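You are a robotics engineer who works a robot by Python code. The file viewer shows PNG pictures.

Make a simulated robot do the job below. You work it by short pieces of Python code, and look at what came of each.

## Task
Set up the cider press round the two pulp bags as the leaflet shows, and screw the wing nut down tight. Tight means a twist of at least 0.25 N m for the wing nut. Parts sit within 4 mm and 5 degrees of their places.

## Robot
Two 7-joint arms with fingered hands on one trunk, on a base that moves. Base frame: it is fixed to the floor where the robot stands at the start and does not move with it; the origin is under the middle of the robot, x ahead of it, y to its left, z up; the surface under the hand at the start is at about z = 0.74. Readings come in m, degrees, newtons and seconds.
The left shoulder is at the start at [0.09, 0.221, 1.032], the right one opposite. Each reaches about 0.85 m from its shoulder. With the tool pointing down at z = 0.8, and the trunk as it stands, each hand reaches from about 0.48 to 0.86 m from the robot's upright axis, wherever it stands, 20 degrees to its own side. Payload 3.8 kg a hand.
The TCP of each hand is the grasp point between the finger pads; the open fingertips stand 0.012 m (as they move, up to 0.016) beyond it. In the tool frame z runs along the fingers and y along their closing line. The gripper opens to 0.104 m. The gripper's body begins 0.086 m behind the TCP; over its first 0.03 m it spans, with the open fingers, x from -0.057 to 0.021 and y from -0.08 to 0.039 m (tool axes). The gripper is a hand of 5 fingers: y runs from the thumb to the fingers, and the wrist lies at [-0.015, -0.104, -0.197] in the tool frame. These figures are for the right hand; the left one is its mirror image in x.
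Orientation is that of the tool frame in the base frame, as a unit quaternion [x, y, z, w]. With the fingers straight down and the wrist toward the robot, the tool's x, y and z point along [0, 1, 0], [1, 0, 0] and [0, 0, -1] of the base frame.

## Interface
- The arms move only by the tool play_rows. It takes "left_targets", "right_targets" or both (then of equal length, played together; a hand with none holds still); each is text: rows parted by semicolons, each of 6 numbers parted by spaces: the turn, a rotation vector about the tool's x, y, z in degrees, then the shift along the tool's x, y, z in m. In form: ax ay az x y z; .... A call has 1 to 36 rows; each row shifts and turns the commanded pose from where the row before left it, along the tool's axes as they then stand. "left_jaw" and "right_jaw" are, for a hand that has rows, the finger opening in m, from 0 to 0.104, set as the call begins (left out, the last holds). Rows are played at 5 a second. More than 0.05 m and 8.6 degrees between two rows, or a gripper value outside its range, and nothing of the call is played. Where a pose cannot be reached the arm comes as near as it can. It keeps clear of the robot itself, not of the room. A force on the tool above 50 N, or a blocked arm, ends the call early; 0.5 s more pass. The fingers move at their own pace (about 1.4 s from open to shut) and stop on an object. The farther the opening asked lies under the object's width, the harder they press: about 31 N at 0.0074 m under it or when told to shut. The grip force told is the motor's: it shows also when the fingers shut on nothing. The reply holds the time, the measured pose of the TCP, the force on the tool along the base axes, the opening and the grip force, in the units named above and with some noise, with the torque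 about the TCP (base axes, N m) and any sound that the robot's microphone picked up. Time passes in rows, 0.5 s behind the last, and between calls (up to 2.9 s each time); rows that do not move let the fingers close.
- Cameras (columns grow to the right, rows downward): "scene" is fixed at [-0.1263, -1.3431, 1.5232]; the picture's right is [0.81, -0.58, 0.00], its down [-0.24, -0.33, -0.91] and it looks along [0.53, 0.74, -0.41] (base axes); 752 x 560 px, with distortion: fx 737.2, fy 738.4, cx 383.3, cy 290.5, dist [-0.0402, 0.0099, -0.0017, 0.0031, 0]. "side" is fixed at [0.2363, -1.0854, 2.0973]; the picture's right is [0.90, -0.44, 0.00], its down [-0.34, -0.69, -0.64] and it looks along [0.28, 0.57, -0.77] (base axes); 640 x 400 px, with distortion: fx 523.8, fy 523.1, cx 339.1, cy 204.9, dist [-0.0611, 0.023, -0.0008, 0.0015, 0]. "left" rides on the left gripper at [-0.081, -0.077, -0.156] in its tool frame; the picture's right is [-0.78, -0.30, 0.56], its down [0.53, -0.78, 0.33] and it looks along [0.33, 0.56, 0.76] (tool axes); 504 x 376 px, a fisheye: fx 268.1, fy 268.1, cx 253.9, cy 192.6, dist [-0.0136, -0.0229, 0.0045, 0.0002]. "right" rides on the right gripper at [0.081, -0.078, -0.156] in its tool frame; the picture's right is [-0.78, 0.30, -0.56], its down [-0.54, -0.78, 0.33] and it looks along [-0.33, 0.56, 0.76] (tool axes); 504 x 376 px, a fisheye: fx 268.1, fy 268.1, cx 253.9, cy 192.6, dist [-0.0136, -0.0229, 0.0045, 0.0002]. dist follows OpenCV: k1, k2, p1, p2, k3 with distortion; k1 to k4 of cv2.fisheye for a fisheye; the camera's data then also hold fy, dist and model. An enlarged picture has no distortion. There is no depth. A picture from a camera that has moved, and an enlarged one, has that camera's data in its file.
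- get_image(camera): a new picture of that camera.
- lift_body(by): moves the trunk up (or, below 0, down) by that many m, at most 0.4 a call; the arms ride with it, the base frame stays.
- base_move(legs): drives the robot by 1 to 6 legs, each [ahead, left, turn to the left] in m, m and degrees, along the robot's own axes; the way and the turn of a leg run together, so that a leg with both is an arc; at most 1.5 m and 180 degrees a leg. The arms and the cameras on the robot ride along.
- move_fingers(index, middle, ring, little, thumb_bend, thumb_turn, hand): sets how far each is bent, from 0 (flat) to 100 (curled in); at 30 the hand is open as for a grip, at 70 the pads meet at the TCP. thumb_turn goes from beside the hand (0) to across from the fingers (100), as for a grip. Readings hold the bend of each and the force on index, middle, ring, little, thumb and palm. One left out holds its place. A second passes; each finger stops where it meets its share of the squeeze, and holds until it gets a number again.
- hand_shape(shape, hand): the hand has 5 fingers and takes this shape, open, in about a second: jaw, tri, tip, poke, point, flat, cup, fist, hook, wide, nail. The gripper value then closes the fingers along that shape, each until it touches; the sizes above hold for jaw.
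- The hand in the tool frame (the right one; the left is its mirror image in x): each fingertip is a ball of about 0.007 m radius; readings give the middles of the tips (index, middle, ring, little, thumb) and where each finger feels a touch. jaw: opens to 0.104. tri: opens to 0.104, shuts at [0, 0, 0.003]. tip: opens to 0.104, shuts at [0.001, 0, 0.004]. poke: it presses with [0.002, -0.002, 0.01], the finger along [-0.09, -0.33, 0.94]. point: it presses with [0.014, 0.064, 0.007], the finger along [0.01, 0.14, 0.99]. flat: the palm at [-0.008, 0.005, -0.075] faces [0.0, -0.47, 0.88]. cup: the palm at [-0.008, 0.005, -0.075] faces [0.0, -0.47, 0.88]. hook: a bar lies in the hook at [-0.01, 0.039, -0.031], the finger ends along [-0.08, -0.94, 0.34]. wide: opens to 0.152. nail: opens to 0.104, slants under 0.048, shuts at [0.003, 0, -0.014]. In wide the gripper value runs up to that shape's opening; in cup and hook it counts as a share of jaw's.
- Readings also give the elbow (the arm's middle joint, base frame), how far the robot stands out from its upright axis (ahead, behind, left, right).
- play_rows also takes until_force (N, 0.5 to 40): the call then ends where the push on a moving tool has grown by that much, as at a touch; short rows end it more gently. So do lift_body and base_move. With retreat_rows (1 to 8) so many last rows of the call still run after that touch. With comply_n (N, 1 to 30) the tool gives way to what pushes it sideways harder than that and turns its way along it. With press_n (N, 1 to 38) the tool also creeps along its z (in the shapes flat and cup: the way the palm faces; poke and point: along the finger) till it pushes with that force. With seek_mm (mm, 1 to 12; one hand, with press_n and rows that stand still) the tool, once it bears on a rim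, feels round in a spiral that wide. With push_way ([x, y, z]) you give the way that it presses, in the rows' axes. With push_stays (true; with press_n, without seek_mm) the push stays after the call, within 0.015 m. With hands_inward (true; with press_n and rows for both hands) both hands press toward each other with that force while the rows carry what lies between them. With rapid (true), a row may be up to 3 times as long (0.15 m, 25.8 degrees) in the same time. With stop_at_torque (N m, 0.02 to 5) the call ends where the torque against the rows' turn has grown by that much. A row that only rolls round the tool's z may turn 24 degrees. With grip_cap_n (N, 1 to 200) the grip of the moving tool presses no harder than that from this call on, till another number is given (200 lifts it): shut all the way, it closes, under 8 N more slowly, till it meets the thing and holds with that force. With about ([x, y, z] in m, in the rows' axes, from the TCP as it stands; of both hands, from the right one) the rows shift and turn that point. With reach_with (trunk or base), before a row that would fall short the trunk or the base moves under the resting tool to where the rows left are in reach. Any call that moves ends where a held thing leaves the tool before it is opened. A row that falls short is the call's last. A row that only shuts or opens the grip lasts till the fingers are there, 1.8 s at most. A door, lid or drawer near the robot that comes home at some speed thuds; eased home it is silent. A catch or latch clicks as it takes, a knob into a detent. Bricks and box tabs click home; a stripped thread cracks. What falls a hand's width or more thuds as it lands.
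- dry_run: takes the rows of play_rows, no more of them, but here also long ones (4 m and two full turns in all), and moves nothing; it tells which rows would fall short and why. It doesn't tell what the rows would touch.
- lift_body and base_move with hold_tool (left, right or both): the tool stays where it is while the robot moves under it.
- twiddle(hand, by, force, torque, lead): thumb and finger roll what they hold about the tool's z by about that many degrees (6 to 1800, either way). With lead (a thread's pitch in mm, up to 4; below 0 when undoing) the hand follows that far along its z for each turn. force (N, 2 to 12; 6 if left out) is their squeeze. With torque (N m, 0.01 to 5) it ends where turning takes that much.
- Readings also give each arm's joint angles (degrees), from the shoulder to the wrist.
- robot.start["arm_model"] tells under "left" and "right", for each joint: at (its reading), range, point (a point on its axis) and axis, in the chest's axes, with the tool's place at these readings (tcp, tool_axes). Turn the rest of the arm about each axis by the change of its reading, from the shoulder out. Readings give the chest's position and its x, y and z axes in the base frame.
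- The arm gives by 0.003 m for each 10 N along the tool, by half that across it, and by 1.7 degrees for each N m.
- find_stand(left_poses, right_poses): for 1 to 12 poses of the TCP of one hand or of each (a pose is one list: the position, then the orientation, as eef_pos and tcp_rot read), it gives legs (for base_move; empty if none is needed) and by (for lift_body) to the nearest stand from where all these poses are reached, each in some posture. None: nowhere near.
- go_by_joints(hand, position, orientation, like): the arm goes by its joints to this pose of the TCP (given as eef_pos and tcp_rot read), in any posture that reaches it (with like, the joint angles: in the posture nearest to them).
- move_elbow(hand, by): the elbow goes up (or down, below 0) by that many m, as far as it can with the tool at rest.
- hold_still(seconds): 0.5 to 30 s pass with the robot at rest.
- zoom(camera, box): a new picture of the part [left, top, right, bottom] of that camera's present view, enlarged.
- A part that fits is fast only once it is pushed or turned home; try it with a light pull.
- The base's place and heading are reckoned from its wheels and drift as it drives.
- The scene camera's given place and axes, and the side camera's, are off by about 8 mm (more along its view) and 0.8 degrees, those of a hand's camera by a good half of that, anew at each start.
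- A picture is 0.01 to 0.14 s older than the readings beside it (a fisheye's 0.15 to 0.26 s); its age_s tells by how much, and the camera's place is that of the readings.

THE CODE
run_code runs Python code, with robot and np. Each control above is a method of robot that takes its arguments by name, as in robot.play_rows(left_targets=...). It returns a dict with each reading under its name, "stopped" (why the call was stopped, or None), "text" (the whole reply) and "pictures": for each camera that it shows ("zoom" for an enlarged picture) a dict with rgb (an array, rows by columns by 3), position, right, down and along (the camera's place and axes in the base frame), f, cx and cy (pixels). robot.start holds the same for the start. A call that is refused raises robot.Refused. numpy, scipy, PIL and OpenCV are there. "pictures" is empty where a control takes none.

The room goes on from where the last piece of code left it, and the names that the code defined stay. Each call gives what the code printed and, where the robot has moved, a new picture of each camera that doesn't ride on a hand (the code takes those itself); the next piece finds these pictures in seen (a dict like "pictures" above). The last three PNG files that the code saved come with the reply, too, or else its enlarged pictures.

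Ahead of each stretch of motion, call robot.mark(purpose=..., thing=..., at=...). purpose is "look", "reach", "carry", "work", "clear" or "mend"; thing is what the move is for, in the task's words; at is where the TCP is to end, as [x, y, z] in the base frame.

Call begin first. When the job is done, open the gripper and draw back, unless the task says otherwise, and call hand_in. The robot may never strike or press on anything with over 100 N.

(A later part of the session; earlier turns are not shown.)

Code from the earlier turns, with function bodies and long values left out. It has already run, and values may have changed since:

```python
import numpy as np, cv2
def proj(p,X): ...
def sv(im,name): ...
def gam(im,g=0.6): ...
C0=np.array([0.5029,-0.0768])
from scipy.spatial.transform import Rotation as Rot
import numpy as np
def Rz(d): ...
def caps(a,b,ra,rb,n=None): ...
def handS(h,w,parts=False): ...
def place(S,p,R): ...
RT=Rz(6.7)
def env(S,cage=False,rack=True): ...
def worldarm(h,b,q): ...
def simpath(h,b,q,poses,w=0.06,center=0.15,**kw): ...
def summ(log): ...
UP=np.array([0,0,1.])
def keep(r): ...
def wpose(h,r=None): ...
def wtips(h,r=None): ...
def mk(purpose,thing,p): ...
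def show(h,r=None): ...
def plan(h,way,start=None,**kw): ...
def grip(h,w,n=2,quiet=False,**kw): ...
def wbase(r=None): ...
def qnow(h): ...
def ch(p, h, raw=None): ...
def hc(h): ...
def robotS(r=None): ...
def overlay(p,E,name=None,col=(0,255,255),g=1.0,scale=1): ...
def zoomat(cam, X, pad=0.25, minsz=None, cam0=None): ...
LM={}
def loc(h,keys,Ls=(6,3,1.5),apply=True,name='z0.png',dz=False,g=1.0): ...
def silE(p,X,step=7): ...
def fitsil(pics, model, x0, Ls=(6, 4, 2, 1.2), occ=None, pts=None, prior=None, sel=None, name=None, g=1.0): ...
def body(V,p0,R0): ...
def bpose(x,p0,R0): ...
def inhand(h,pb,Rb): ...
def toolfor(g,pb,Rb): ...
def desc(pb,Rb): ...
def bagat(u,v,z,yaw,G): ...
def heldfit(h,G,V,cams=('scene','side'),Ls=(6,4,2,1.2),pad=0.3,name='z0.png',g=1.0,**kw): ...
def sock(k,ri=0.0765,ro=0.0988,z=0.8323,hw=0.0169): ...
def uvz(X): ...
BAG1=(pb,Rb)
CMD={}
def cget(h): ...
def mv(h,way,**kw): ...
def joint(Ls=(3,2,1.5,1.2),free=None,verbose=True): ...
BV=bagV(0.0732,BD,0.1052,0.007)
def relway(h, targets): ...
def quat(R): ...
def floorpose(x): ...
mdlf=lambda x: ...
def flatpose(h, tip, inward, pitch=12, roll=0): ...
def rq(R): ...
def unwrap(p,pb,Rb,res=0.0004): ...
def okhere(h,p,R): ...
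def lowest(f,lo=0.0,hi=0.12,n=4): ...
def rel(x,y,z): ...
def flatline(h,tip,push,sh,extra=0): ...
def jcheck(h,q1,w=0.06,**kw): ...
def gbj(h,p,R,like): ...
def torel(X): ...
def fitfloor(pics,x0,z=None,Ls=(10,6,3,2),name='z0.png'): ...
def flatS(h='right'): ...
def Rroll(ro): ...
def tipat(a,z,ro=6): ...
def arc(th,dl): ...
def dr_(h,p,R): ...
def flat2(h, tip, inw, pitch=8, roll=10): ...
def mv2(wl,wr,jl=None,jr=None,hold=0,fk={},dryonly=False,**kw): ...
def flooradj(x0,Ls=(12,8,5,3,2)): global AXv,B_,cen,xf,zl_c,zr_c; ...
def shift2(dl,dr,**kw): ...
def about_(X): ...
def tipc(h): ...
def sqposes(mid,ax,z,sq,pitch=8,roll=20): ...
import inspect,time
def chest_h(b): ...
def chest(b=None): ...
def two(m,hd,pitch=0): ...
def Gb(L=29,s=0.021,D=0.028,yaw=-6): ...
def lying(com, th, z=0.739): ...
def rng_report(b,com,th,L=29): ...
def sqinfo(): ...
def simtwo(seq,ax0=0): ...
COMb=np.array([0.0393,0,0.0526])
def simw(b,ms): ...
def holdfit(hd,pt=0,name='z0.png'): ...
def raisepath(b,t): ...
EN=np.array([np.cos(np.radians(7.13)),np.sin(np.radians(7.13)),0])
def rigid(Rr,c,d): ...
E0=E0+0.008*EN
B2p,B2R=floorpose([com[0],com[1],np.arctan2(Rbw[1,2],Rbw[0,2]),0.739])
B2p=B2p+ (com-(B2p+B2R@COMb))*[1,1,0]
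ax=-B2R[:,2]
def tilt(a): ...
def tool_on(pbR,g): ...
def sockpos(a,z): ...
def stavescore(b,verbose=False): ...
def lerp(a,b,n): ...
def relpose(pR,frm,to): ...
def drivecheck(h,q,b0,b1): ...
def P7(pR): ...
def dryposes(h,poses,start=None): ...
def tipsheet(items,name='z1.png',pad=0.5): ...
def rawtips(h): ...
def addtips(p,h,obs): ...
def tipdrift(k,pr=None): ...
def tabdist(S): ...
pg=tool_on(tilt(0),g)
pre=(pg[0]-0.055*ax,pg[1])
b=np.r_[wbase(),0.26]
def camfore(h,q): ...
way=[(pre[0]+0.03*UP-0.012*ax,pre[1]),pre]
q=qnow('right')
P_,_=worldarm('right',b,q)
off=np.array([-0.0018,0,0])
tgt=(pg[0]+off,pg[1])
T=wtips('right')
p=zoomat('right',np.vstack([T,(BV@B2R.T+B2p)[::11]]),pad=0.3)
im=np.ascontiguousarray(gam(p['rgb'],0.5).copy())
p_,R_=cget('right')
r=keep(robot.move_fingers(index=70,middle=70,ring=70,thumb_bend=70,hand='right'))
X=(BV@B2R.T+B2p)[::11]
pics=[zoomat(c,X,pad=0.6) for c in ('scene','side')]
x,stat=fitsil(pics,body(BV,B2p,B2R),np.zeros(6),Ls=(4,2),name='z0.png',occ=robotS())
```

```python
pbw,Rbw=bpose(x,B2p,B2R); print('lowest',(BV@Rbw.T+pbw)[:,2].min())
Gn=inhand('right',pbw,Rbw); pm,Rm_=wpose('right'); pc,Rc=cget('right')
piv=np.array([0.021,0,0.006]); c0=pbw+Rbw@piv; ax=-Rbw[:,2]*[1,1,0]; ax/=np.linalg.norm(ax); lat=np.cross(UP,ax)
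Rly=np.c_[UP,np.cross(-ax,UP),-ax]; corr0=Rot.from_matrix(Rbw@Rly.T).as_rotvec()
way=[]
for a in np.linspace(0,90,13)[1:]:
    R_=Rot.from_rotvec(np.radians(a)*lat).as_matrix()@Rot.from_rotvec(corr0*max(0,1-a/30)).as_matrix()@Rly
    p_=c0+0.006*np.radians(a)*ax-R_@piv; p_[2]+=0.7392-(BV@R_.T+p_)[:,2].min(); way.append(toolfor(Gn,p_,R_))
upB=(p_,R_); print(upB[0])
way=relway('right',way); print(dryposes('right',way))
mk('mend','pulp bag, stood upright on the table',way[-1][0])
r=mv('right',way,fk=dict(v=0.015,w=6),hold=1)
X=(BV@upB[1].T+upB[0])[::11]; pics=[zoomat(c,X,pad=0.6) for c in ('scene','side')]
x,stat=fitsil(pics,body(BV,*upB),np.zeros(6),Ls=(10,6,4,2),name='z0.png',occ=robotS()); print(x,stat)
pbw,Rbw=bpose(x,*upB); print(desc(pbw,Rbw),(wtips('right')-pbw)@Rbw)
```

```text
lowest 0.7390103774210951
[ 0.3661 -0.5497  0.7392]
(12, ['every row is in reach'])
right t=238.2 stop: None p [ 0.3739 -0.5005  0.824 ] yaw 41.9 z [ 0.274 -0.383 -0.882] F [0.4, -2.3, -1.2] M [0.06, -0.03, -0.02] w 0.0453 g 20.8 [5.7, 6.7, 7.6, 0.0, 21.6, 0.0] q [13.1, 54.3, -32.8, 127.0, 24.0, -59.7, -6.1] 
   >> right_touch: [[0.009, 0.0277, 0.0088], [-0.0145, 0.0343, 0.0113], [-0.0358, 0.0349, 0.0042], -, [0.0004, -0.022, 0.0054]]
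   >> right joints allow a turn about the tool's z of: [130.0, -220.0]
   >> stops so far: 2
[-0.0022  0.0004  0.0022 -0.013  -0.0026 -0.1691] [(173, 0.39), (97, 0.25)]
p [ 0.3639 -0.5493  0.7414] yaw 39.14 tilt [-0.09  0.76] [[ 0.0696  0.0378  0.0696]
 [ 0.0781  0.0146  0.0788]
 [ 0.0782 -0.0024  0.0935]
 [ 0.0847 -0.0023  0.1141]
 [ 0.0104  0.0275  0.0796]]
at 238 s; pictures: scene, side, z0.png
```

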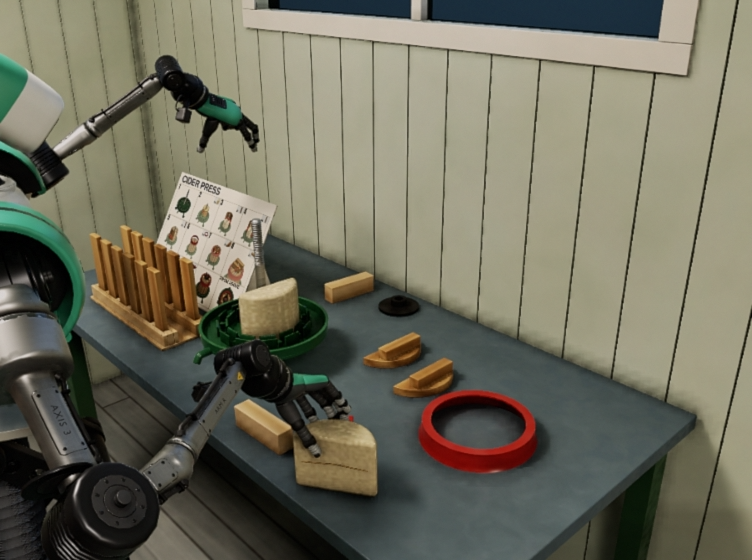

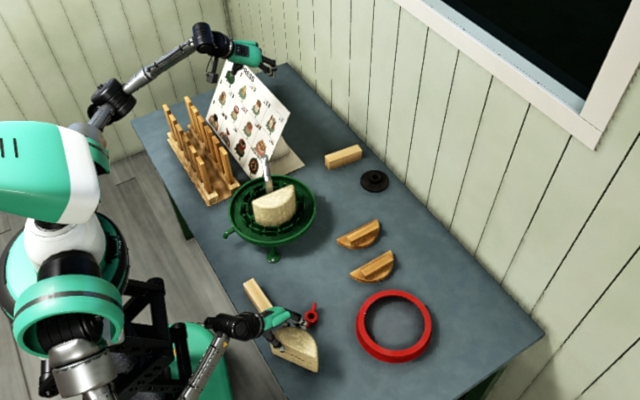

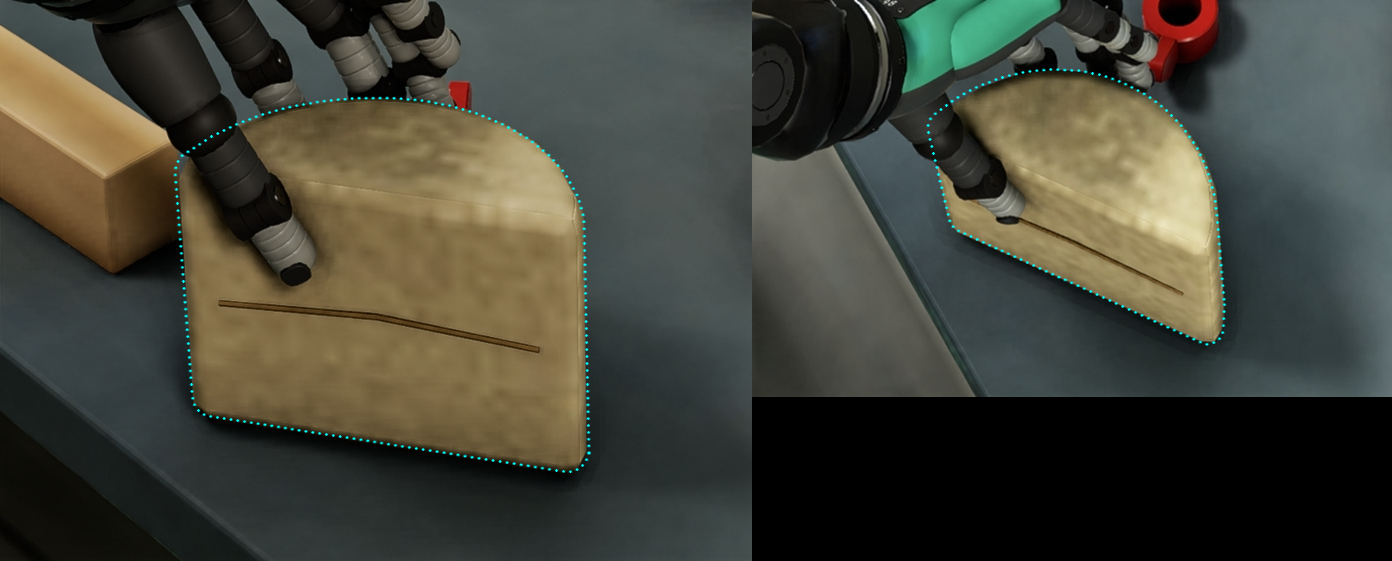

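```python
r=grip('right',0.082,n=3); print(r['right_finger forces'])
X=(BV@Rbw.T+pbw)[::11]; pics=[zoomat(c,X,pad=0.6) for c in ('scene','side')]
x,stat=fitsil(pics,body(BV,pbw,Rbw),np.zeros(6),Ls=(6,4,2),name='z0.png',occ=robotS()); print(x,stat)
pbw,Rbw=bpose(x,pbw,Rbw); print(desc(pbw,Rbw),(wtips('right')-pbw)@Rbw)
# the bag stands on the table: level it about its middle
yw=np.degrees(np.arctan2(Rbw[1,0],Rbw[0,0])); cm=pbw+Rbw@COMb; B2R=Rz(yw); B2p=cm-B2R@COMb; print(B2p,yw)
o2=tipsheet([('scene','right',[0,1,2,4]),('side','right',[0,1,2,4])],pad=0.5)
```

```text
right t=240.2 stop: None p [ 0.3745 -0.4996  0.8262] yaw 42.0 z [ 0.276 -0.378 -0.884] F [0.5, -0.9, 0.0] M [0.01, 0.02, 0.0] w 0.0813 g 0.0 [0.1, 0.0, 0.0, 0.1, 0.0, 0.1] q [13.0, 54.3, -32.8, 127.1, 23.9, -59.6, -6.0] 
   >> left_mean force: [0.0, -0.11, -0.12]
   >> right_mean force: [-0.16, -0.44, -0.25]
   >> right joints allow a turn about the tool's z of: [130.0, -220.0]
   >> stops so far: 2
[0.1, 0.0, 0.0, 0.1, 0.0, 0.1]
[-0.0012  0.0029 -0.0014  0.0207 -0.0119 -0.0431] [(167, 0.33), (86, 0.3)]
p [ 0.3627 -0.5464  0.74  ] yaw 36.66 tilt [-0.76 -0.41] [[ 0.0855  0.038   0.0761]
 [ 0.087   0.0232  0.0836]
 [ 0.0893  0.0099  0.0951]
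 [ 0.0927  0.0046  0.1152]
 [-0.0107  0.0251  0.0864]]
[ 0.362  -0.5468  0.7406] 36.66356038765794
scene right (561, 752, 3) [[372.0, 196.0], [430.0, 177.0], [484.0, 140.0], [271.0, 412.0]] px/mm 4.158328623034239
side right (397, 640, 3) [[340.0, 93.0], [374.0, 97.0], [405.0, 94.0], [236.0, 308.0]] px/mm 2.5726274152347703
at 240 s; pictures: scene, side, z0.png, z1.png
```

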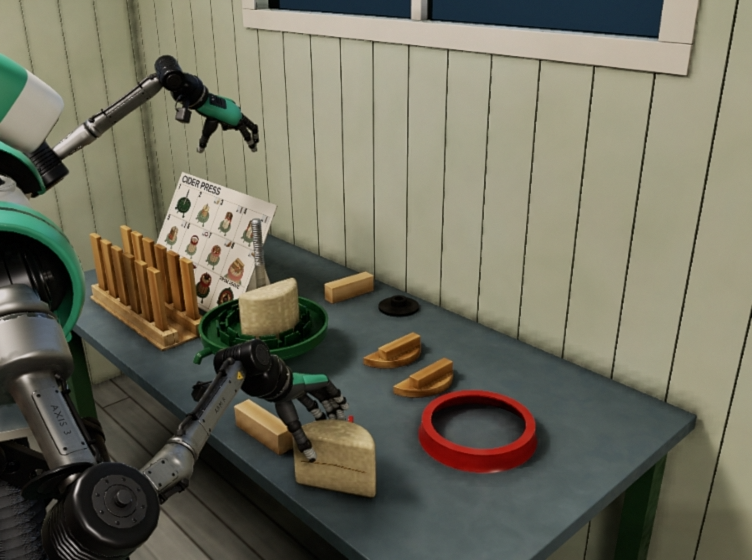

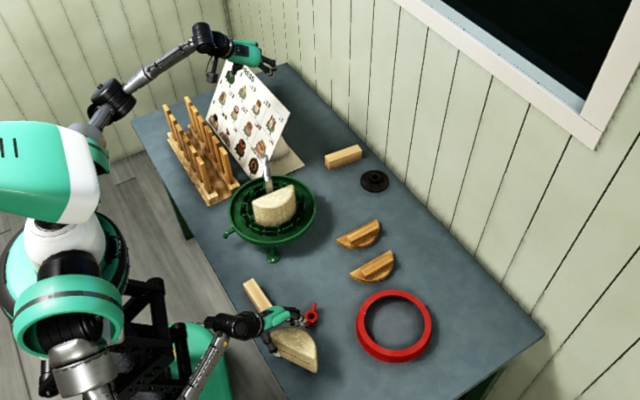

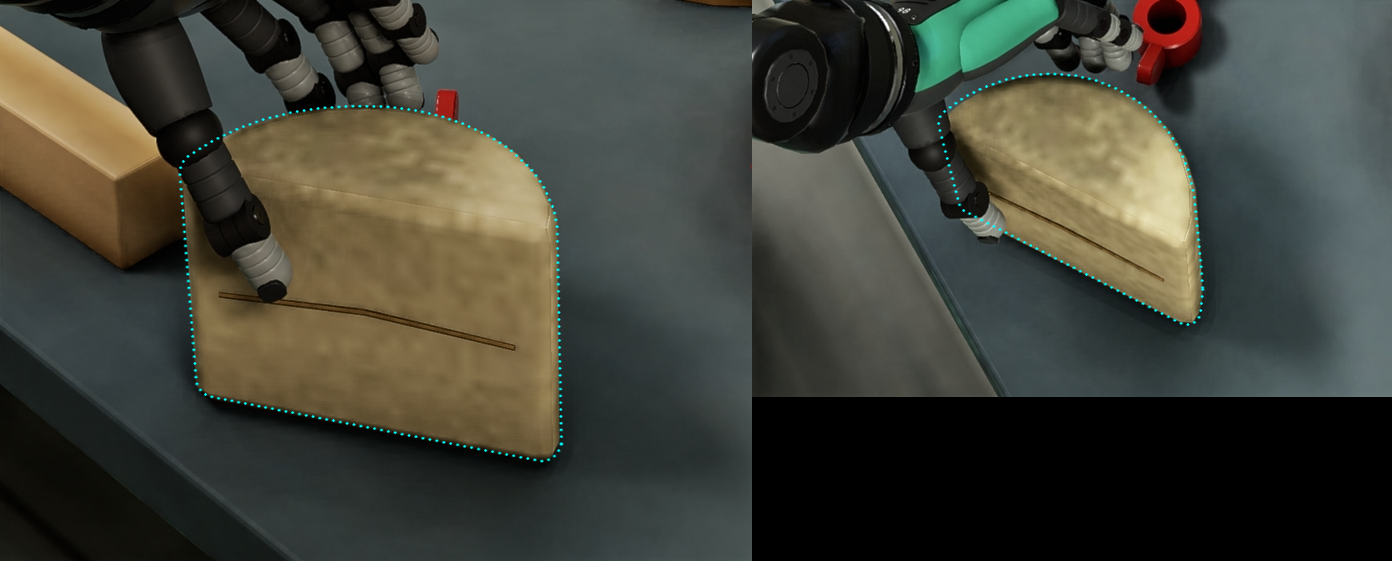

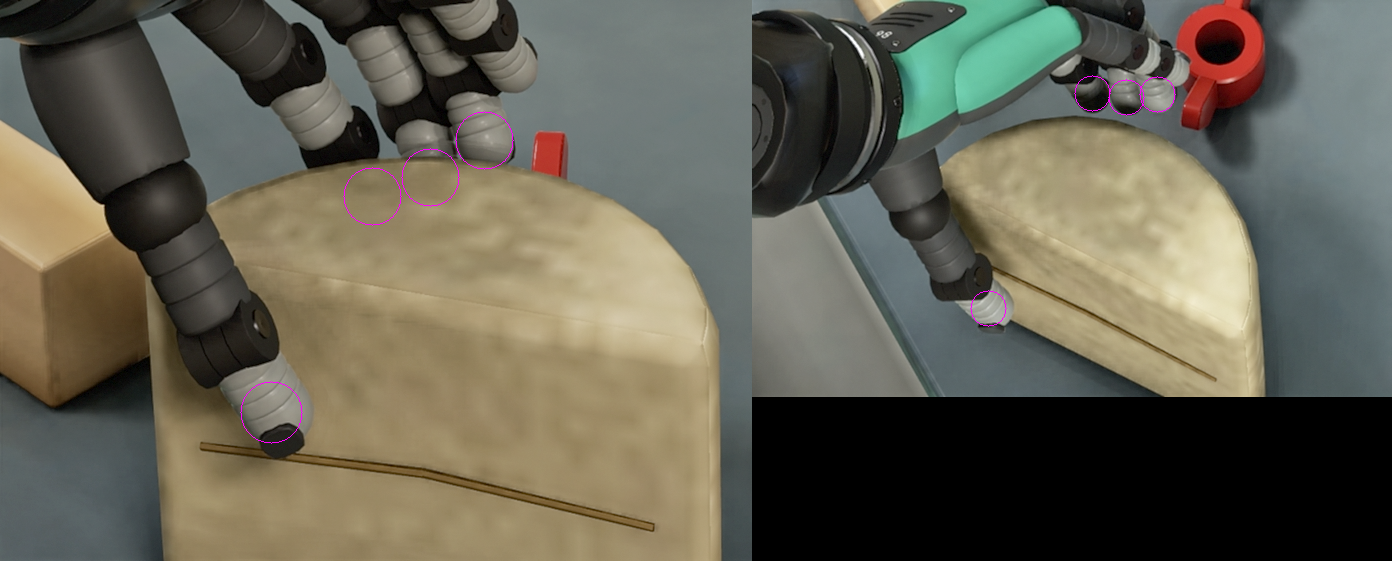

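```python
g=Gb(29,s=0.0215,D=0.029,yaw=-6); g=(g[0]+[0.0005,0,0],g[1]); Gw=(-g[1].T@g[0],g[1].T)
pg=tool_on((B2p,B2R),g); print(uvz(B2p))
def carry(G_): return [toolfor(G_,B2p+0.06*UP,B2R),bagat(-0.125,-0.25,0.915,55,G_),bagat(-0.12,-0.03,0.94,88,G_),bagat(-0.07,0.022,0.93,96.7,G_),bagat(-0.006,0.012,0.885,96.7,G_),bagat(-0.002,0.005,0.845,96.7,G_)]
way=[pg]+carry(Gw); ps=plan('right',way,v=0.03)[1]; print(len(ps))
b=np.r_[wbase(),0.26]; print(summ(simpath('right',b,qnow('right'),ps,center=0.05)))
b1=BV[::5]@BAG1[1].T+BAG1[0]; from scipy.spatial import ConvexHull; Hq=ConvexHull(b1).equations
def clr(ps,G_):
    o={}
    sp=caps(np.r_[C0,0.82],np.r_[C0,1.045],0.01,0.01); Hb=ConvexHull(BV).equations
    for p_,R_ in ps:
        pb_,Rb_=p_+R_@G_[0],R_@G_[1]; V_=BV[::5]@Rb_.T+pb_; S=place(handS('right',0.058),p_,R_)
        d={'bag-bag1':(V_@Hq[:,:3].T+Hq[:,3]).max(1).min(),'bag-spindle':(((sp[:,:3]-pb_)@Rb_@Hb[:,:3].T+Hb[:,3]).max(1)-0.01).min(),'bag-base':env(np.c_[V_,np.zeros(len(V_))])['base'],'hand-bag1':((S[:,:3]@Hq[:,:3].T+Hq[:,3]).max(1)-S[:,3]).min()}
        d.update({'hand-'+k:v for k,v in env(S).items() if k in('spindle','rack')})
        for k,v in d.items(): o[k]=min(o.get(k,9),round(float(v),3))
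    return o
print(clr(ps,Gw)); print(clr([bagat(0,-0.001,0.81,96.7,Gw)],Gw))
print(dryposes('right',ps[::1][:35]+[bagat(0,-0.001,0.81,96.7,Gw)]))
```

```text
[-0.1948 -0.4503  0.7406]
27
err 0.000 marg 9 clear spindle 0.079 @26/27 end [ 61. -13. -64.  70.  43. -59. -39.]
{'bag-bag1': 0.021, 'bag-spindle': 0.01, 'bag-base': 0.013, 'hand-bag1': 0.019, 'hand-spindle': 0.01, 'hand-rack': 0.106}
{'bag-bag1': 0.028, 'bag-spindle': 0.004, 'bag-base': -0.022, 'hand-bag1': 0.013, 'hand-spindle': 0.007, 'hand-rack': 0.113}
(28, ['every row is in reach'])
at 240 s; pictures: scene, side
```

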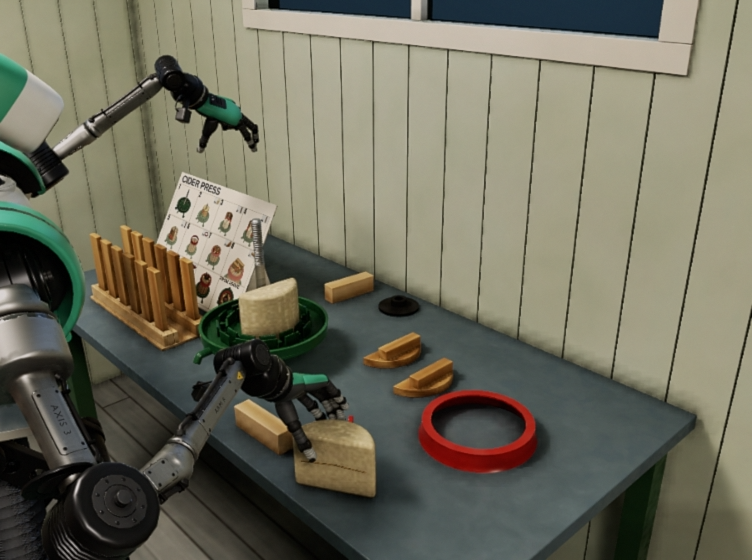

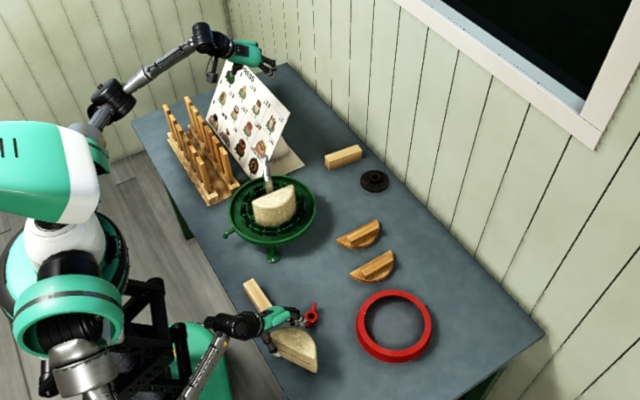

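```python
g=Gb(29,s=0.0205,D=0.029,yaw=-6); g=(g[0]+[0.0005,0,0],g[1]); pg=tool_on((B2p,B2R),g)
mk('reach','pulp bag',pg[0]); r=mv('right',[pg],jaw=0.076,fk=dict(v=0.005,w=4)); print((wtips('right')-B2p)@B2R)
r=keep(robot.move_fingers(index=70,middle=70,ring=70,thumb_bend=70,hand='right')); show('right',r)
X=(BV@B2R.T+B2p)[::11]; pics=[zoomat(c,X,pad=0.6) for c in ('scene','side')]
x,stat=fitsil(pics,body(BV,B2p,B2R),np.zeros(6),Ls=(6,4,2),name='z0.png',occ=robotS()); print(x,stat)
pbw,Rbw=bpose(x,B2p,B2R); print(desc(pbw,Rbw),(wtips('right')-pbw)@Rbw); Gn=inhand('right',pbw,Rbw)
```

```text
right t=241.8 stop: None p [ 0.3849 -0.5035  0.817 ] yaw 30.4 z [ 0.246 -0.418 -0.874] F [1.5, 1.2, 0.0] M [-0.04, 0.0, -0.01] w 0.0764 g 0.1 [0.0, 0.1, 0.0, 0.0, 0.1, 0.0] q [10.6, 47.9, -32.4, 125.5, 10.5, -63.6, 4.4] 
   >> right joints allow a turn about the tool's z of: [130.0, -230.0]
   >> stops so far: 2
[[ 0.0907  0.0198  0.0702]
 [ 0.0877  0.0049  0.0789]
 [ 0.0881 -0.0087  0.0896]
 [ 0.0856 -0.0146  0.1082]
 [-0.002   0.0246  0.0741]]
right t=242.9 stop: None p [ 0.3825 -0.5038  0.8182] yaw 31.1 z [ 0.247 -0.416 -0.875] F [-2.0, 2.1, 3.4] M [0.04, 0.12, 0.19] w 0.0478 g 21.7 [6.5, 6.3, 8.3, 0.1, 22.2, 0.0] q [10.9, 48.2, -32.4, 125.7, 11.4, -63.6, 3.9] 
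   >> left_mean force: [0.05, 0.12, -0.09]
   >> right_mean force: [-0.77, 0.92, 1.65]
   >> right_touch: [[0.0081, 0.0304, 0.0085], [-0.016, 0.035, 0.0097], [-0.0353, 0.0352, 0.0046], -, [0.0019, -0.0229, 0.0068]]
   >> stops so far: 2
[ 0.0014  0.0028  0.0004  0.0161 -0.0103 -0.0971] [(148, 0.19), (75, 0.32)]
p [ 0.3634 -0.544   0.741 ] yaw 31.09 tilt [-0.63 -0.89] [[ 0.0722  0.0287  0.0647]
 [ 0.0779  0.0071  0.0743]
 [ 0.0778 -0.0069  0.0891]
 [ 0.0836 -0.0085  0.1089]
 [ 0.0099  0.0237  0.0709]]
at 243 s; pictures: scene, side, z0.png
```

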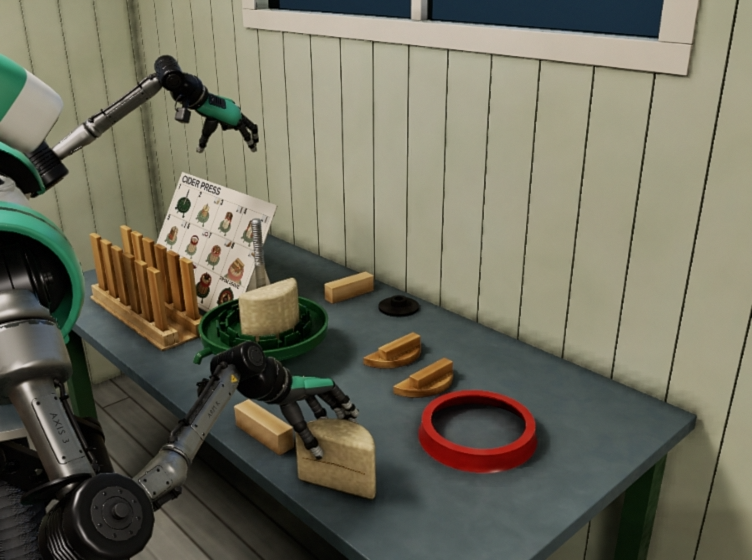

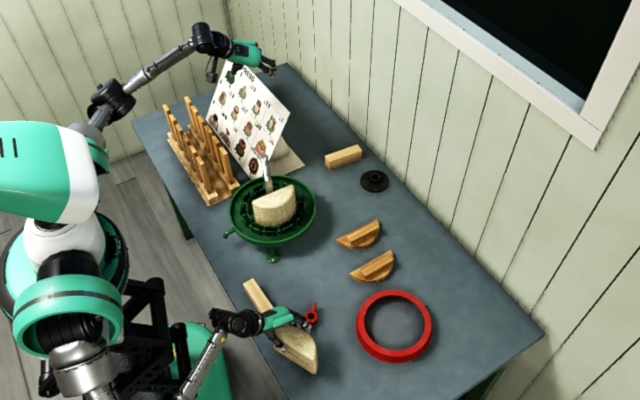

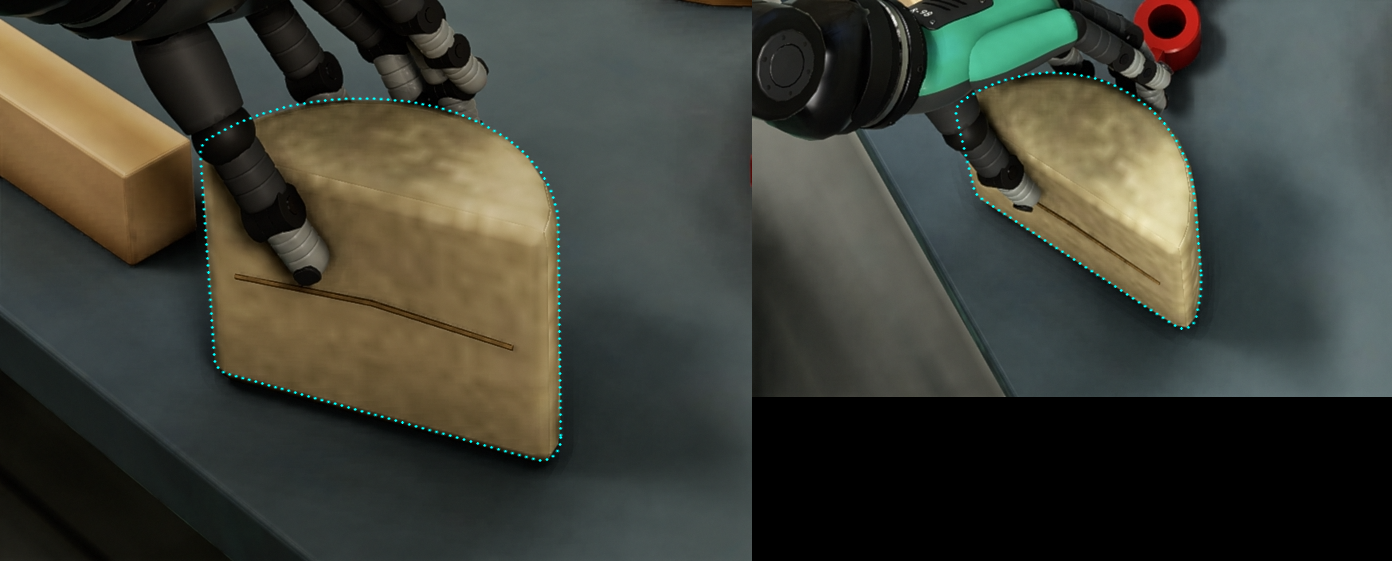

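```python
B2p,B2R=pbw.copy(),Rz(31.09)
way=carry(Gn)[:4]; full=carry(Gn)+[bagat(0,-0.001,0.81,96.7,Gn)]
ps=plan('right',full[:-1],v=0.03)[1]; print(clr(ps,Gn)); res_=dryposes('right',ps[:35]+[full[-1]]); print(res_)
if 'every row' in res_[1][0]:
    mk('carry','pulp bag',way[-1][0]); r=mv('right',way,fk=dict(v=0.032,ease=2))
    pbw,Rbw,pics=heldfit('right',Gn,BV,Ls=(10,6,4,2),pad=0.5); print(uvz(pbw),(wtips('right')-pbw)@Rbw)
```

```text
{'bag-bag1': 0.021, 'bag-spindle': 0.01, 'bag-base': 0.013, 'hand-bag1': 0.016, 'hand-spindle': 0.009, 'hand-rack': 0.11}
(26, ['every row is in reach'])
right t=247.7 stop: None p [ 0.4006 -0.0278  1.0062] yaw 96.7 z [ 0.486  0.036 -0.873] F [-0.2, 0.3, -6.7] M [-0.05, 0.17, -0.02] w 0.0477 g 20.2 [7.6, 6.3, 6.4, 0.1, 20.4, 0.1] q [76.0, -6.8, -72.1, 87.7, 55.3, -65.7, -26.0] 
   >> right_touch: [[0.0092, 0.032, 0.0091], [-0.0144, 0.0343, 0.0102], [-0.0345, 0.0324, 0.0039], -, [0.0039, -0.0219, 0.0058]]
   >> right joints allow a turn about the tool's z of: [90.0, -50.0]
   >> stops so far: 2
[(11, 1.08), (78, 0.09)] p [ 0.4172 -0.0766  0.9373] yaw 91.58 tilt [ 2.33 -2.1 ] shift [-12.6 -13.2   7.5] turn [ 2.15  2.19 -5.12]
[-0.0851  0.0102  0.9373] [[ 0.0868  0.0255  0.0506]
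 [ 0.0922  0.0036  0.0631]
 [ 0.0922 -0.0117  0.0785]
 [ 0.101  -0.0106  0.0979]
 [ 0.0256  0.0166  0.0612]]
at 248 s; pictures: scene, side, z0.png
```

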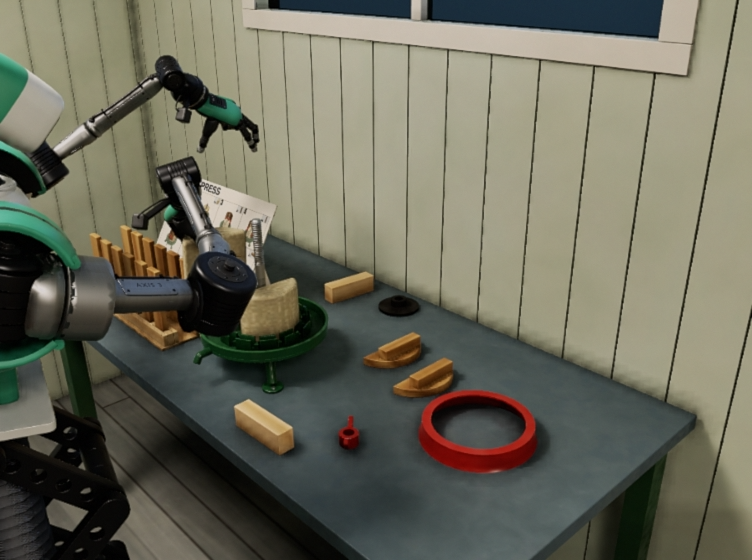

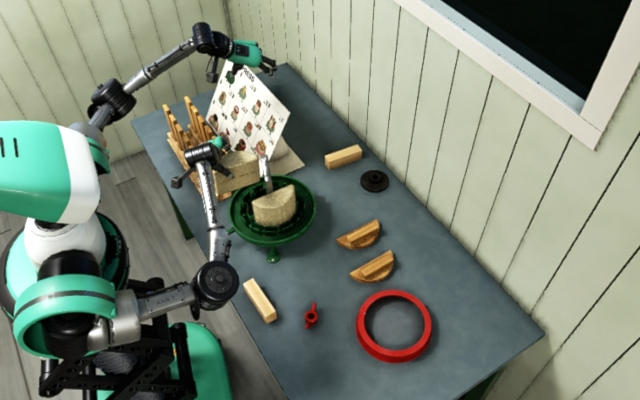

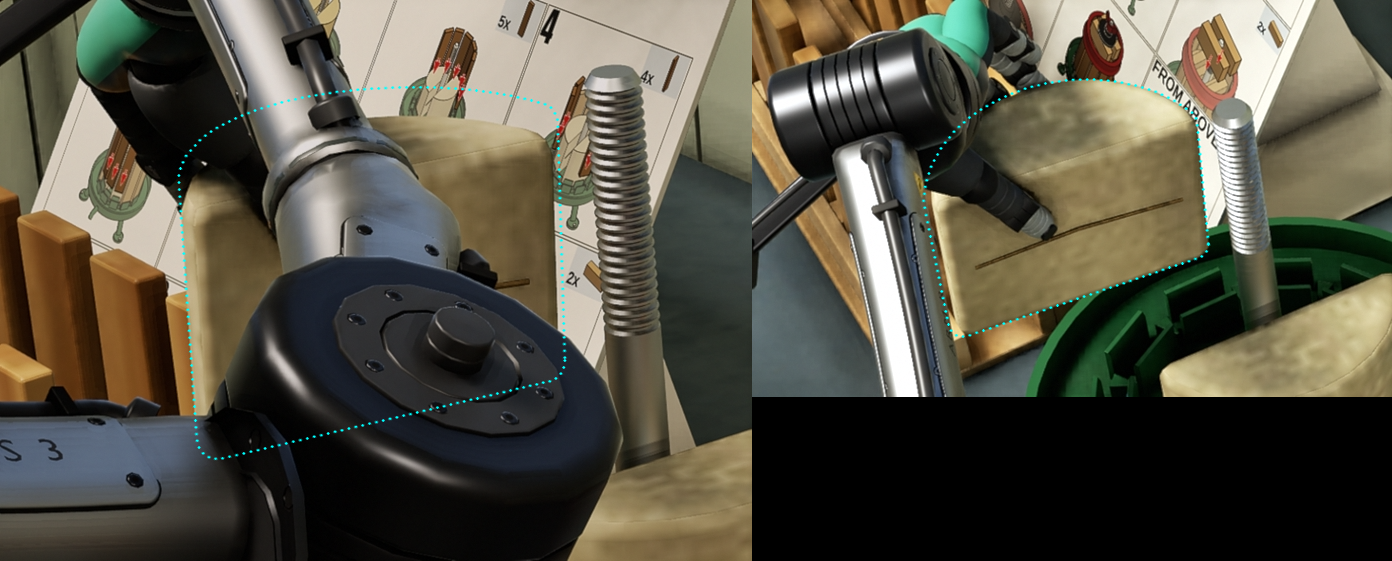

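```python
def bagnow(G_,cams=('scene','side','right'),Ls=(8,5,3,2),occ_shrink=0.6):
    p_,R_=wpose('right'); pb0,Rb0=p_+R_@G_[0],R_@G_[1]; X=(BV@Rb0.T+pb0)[::11]; pics=[zoomat(c,X,pad=0.5) for c in cams]; T=wtips('right')
    oc=robotS(); oc[:,3]*=np.where(oc[:,3]>0.03,occ_shrink,1)
    def pr(x):
        pb_,Rb_=bpose(x,pb0,Rb0); t=(T-pb_)@Rb_; return np.r_[(t[4,0]-0.0095)*3e3,(np.hypot(t[:3,0],t[:3,1])-0.078)*1.5e3]
    x,stat=fitsil(pics,body(BV,pb0,Rb0),np.zeros(6),Ls=Ls,occ=oc,prior=pr,name='z0.png',g=0.8,sel=lambda p,X: X[:,2]>0.836); pb_,Rb_=bpose(x,pb0,Rb0)
    print(stat,desc(pb_,Rb_),'uvz',uvz(pb_),'axis',np.degrees(RT.T@Rb_[:,2])[:2],'tips',np.round((T-pb_)@Rb_,4)[[0,1,2,4]].tolist()); return pb_,Rb_,pics
pbw,Rbw,pics=bagnow(Gn)
```

```text
[(80, 0.31), (79, 0.76), (80, 0.41)] p [ 0.4229 -0.0599  0.92  ] yaw 91.90 tilt [ 1.77 -2.16] uvz [-0.0775  0.0261  0.92  ] axis [ 1.5037 -2.3504] tips [[0.0712, 0.0313, 0.0685], [0.0764, 0.0093, 0.0809], [0.0764, -0.0062, 0.0961], [0.0099, 0.0227, 0.0791]]
at 248 s; pictures: z0.png
```

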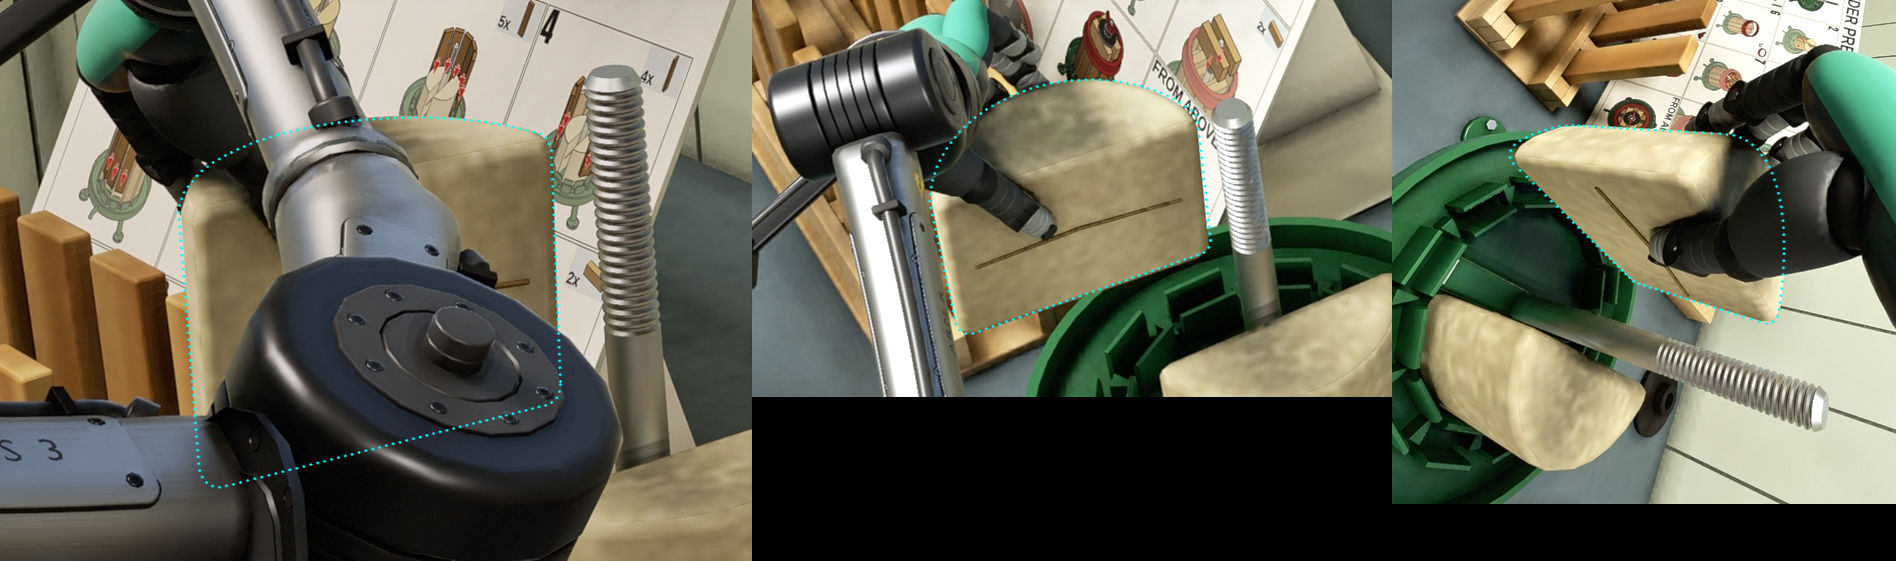

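```python
print(LM.keys(),LM['sock'].shape); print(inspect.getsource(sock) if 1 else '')
cam0=hc('right'); pc_=ch(cam0,'right')
E=LM['sock']; p=zoomat('right',E[:,:3],pad=0.05,cam0=cam0); im=overlay(p,E,g=0.6)
def spE(p):
    o_=[]
    for z in np.arange(0.83,1.04,0.005):
        c=np.r_[C0,z]; d=c-p['position']; n=np.cross(d,UP); n/=np.linalg.norm(n)
        o_+=[np.r_[c+0.01*n,UP],np.r_[c-0.01*n,UP]]
    return np.array(o_)
p2=zoomat('right',spE(pc_)[:,:3],pad=0.1,cam0=cam0); im2=overlay(p2,spE(pc_),g=0.8)
sv(cv2.resize(np.hstack([im,im2]),None,fx=1.5,fy=1.5),'z0.png')
o2=tipsheet([('side','right',[4]),('side','left',[0,1,4])],pad=0.5)
```

```text
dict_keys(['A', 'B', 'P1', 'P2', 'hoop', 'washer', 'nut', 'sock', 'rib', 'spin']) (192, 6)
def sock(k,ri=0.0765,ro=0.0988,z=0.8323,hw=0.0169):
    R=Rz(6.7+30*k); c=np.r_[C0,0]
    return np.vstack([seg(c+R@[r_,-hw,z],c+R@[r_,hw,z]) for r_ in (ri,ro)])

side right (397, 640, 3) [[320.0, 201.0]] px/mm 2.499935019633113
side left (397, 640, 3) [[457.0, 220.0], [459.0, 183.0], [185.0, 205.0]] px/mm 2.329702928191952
at 248 s; pictures: z0.png, z1.png
```

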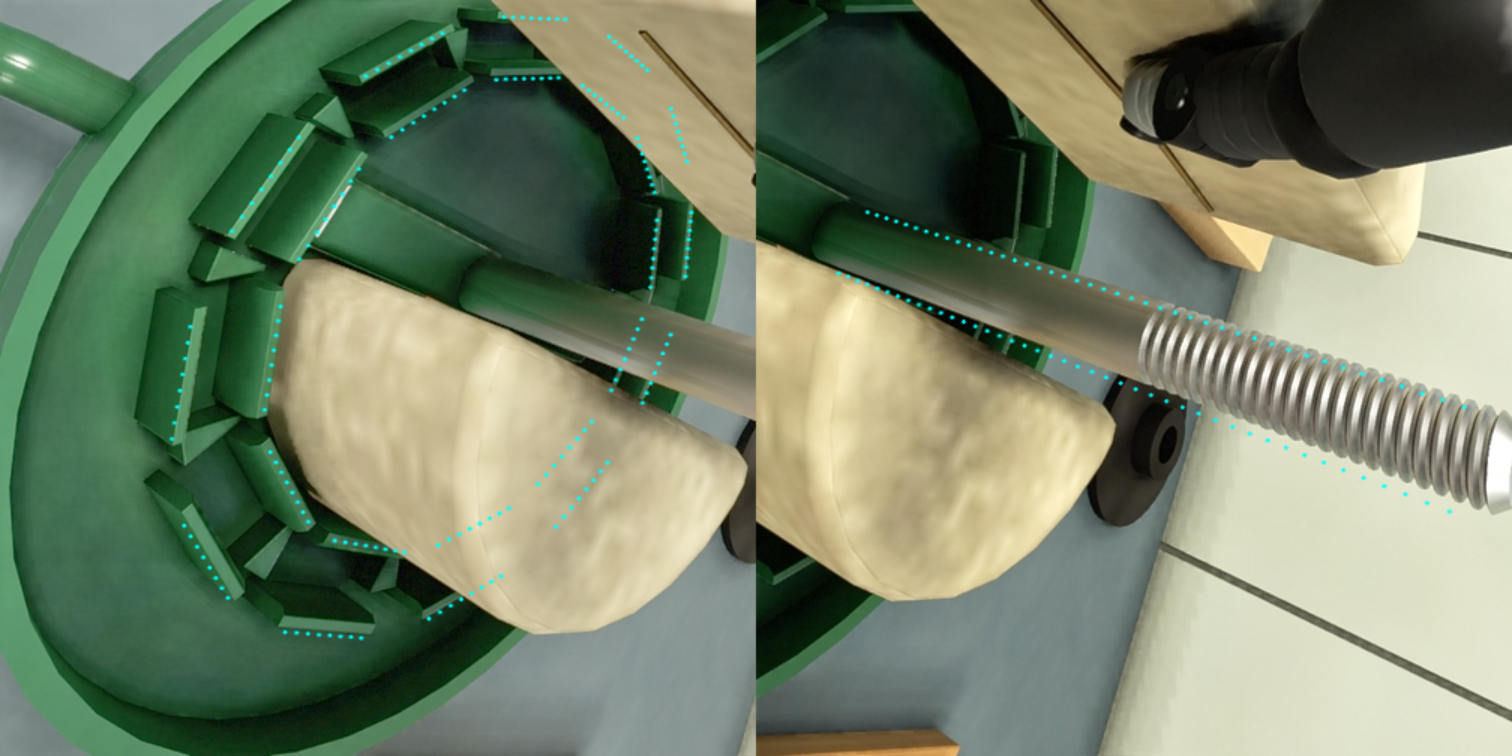

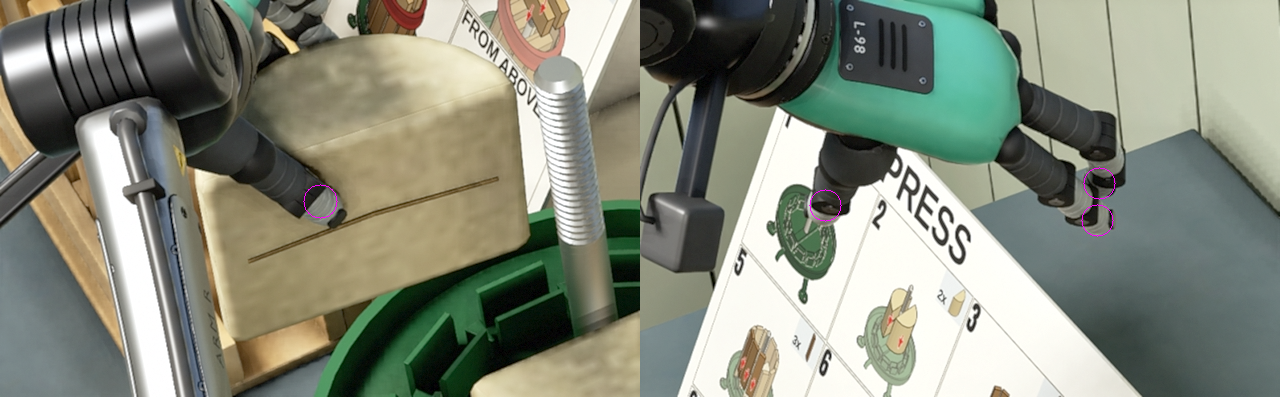

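```python
addtips(o2[0],'right',{4:(327,206)})
def spinE(h,z0=0.83,z1=0.955):
    pc_=ch(hc(h),h); o_=[]
    for z in np.arange(z0,z1,0.004):
        c=np.r_[C0,z]; d=c-pc_['position']; n=np.cross(d,UP); n/=np.linalg.norm(n); o_+=[np.r_[c+0.01*n,UP],np.r_[c-0.01*n,UP]]
    return np.array(o_)
Es=np.vstack([sock(k) for k in (5,6,7,8)])
Esp=spinE('right',0.86); Esp=Esp[(Esp[:,2]>0.92)|(((Esp[:,:3]-np.r_[C0,0])@RT[:,1])>0)]
xx=loc('right',[Es,Esp],Ls=(4,2,1.2),apply=False,name='z1.png',g=0.6)
t0=time.time(); joint(Ls=(3,2,1.2),verbose=True); print(time.time()-t0)
pbw,Rbw,pics=bagnow(Gn)
```

```text
drift mm [ 0.59 -1.54] deg -0.009 [] (96, 0.17174363328259828, 1.0)
left [ 0.3457  0.3805 -0.0652] [ 1.7413  0.2708 -6.2001]
right [ 0.0062 -0.2638 -0.0815] [-1.8143  1.6852 -1.5779]
gz -1.05 [ 0.0158 -0.0084] {0: ([0.8, 1.9], 0.065), 1: ([3.3, 7.4], -0.526), 2: ([-2.9, 9.5], 0.208), 3: ([-5.4, 5.8], 0.456), 4: ([-5.4, 5.8], 0.456), 5: ([-0.4, -8.2], 0.456), 6: ([5.1, -2.3], -0.749)}
[('r', 0, 1.05), ('r', 0, 0.53), ('r', 0, 0.55), ('l', 0, 0.41), ('l', 0, 0.34), ('l', 0, 0.39), ('l', 1, 0.08), ('l', 1, 0.63), ('l', 1, 0.47), ('l', 1, 0.72), ('l', 1, 0.28), ('l', 1, 0.54), ('l', 1, 0.08), ('l', 1, 0.28), ('l', 1, 0.4), ('l', 1, 0.2), ('l', 1, 0.39), ('r', 2, 0.28), ('r', 2, 0.33), ('r', 2, 0.21), ('r', 2, 0.37), ('r', 2, 0.52), ('r', 2, 0.79), ('l', 2, 0.31), ('l', 2, 0.25), ('l', 2, 0.57), ('l', 2, 0.7), ('r', 6, 0.21), ('r', 6, 0.1)]
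[1.2, -0.0, 0.5, -1.0, 0.7, -0.7, 1.5, -0.7, -0.3, -1.2, -0.5, 0.3, 0.1, 1.0, -0.6, 0.2, -0.8, -1.4, -0.5, -0.8, -0.9, 0.5, 2.0, 0.3, -0.3, 1.3, -1.0, 0.2, 0.0, 0.1, -0.5, 1.9, -0.1, 2.5, 0.0, 0.8, -0.4, 1.1, 1.3, -0.4, 2.4, -1.5, 0.7, 0.7, 1.5, -0.4, -0.3, 0.6, 0.0, 0.2, -2.7, -1.8, -0.4, -0.1, -0.9, 0.3, -3.0, -0.6, 0.7, 0.0, 0.2, 0.1, 0.1, 1.4, -0.1, -2.5]
5.26516056060791
[(80, 0.15), (78, 0.43), (80, 0.21)] p [ 0.4216 -0.0621  0.9216] yaw 92.11 tilt [ 2.7 -1.5] uvz [-0.079   0.0241  0.9216] axis [ 2.5026 -1.8022] tips [[0.0716, 0.0308, 0.0674], [0.0766, 0.009, 0.0801], [0.0764, -0.0063, 0.0956], [0.0102, 0.0225, 0.0775]]
at 248 s; pictures: z1.png, z0.png
```

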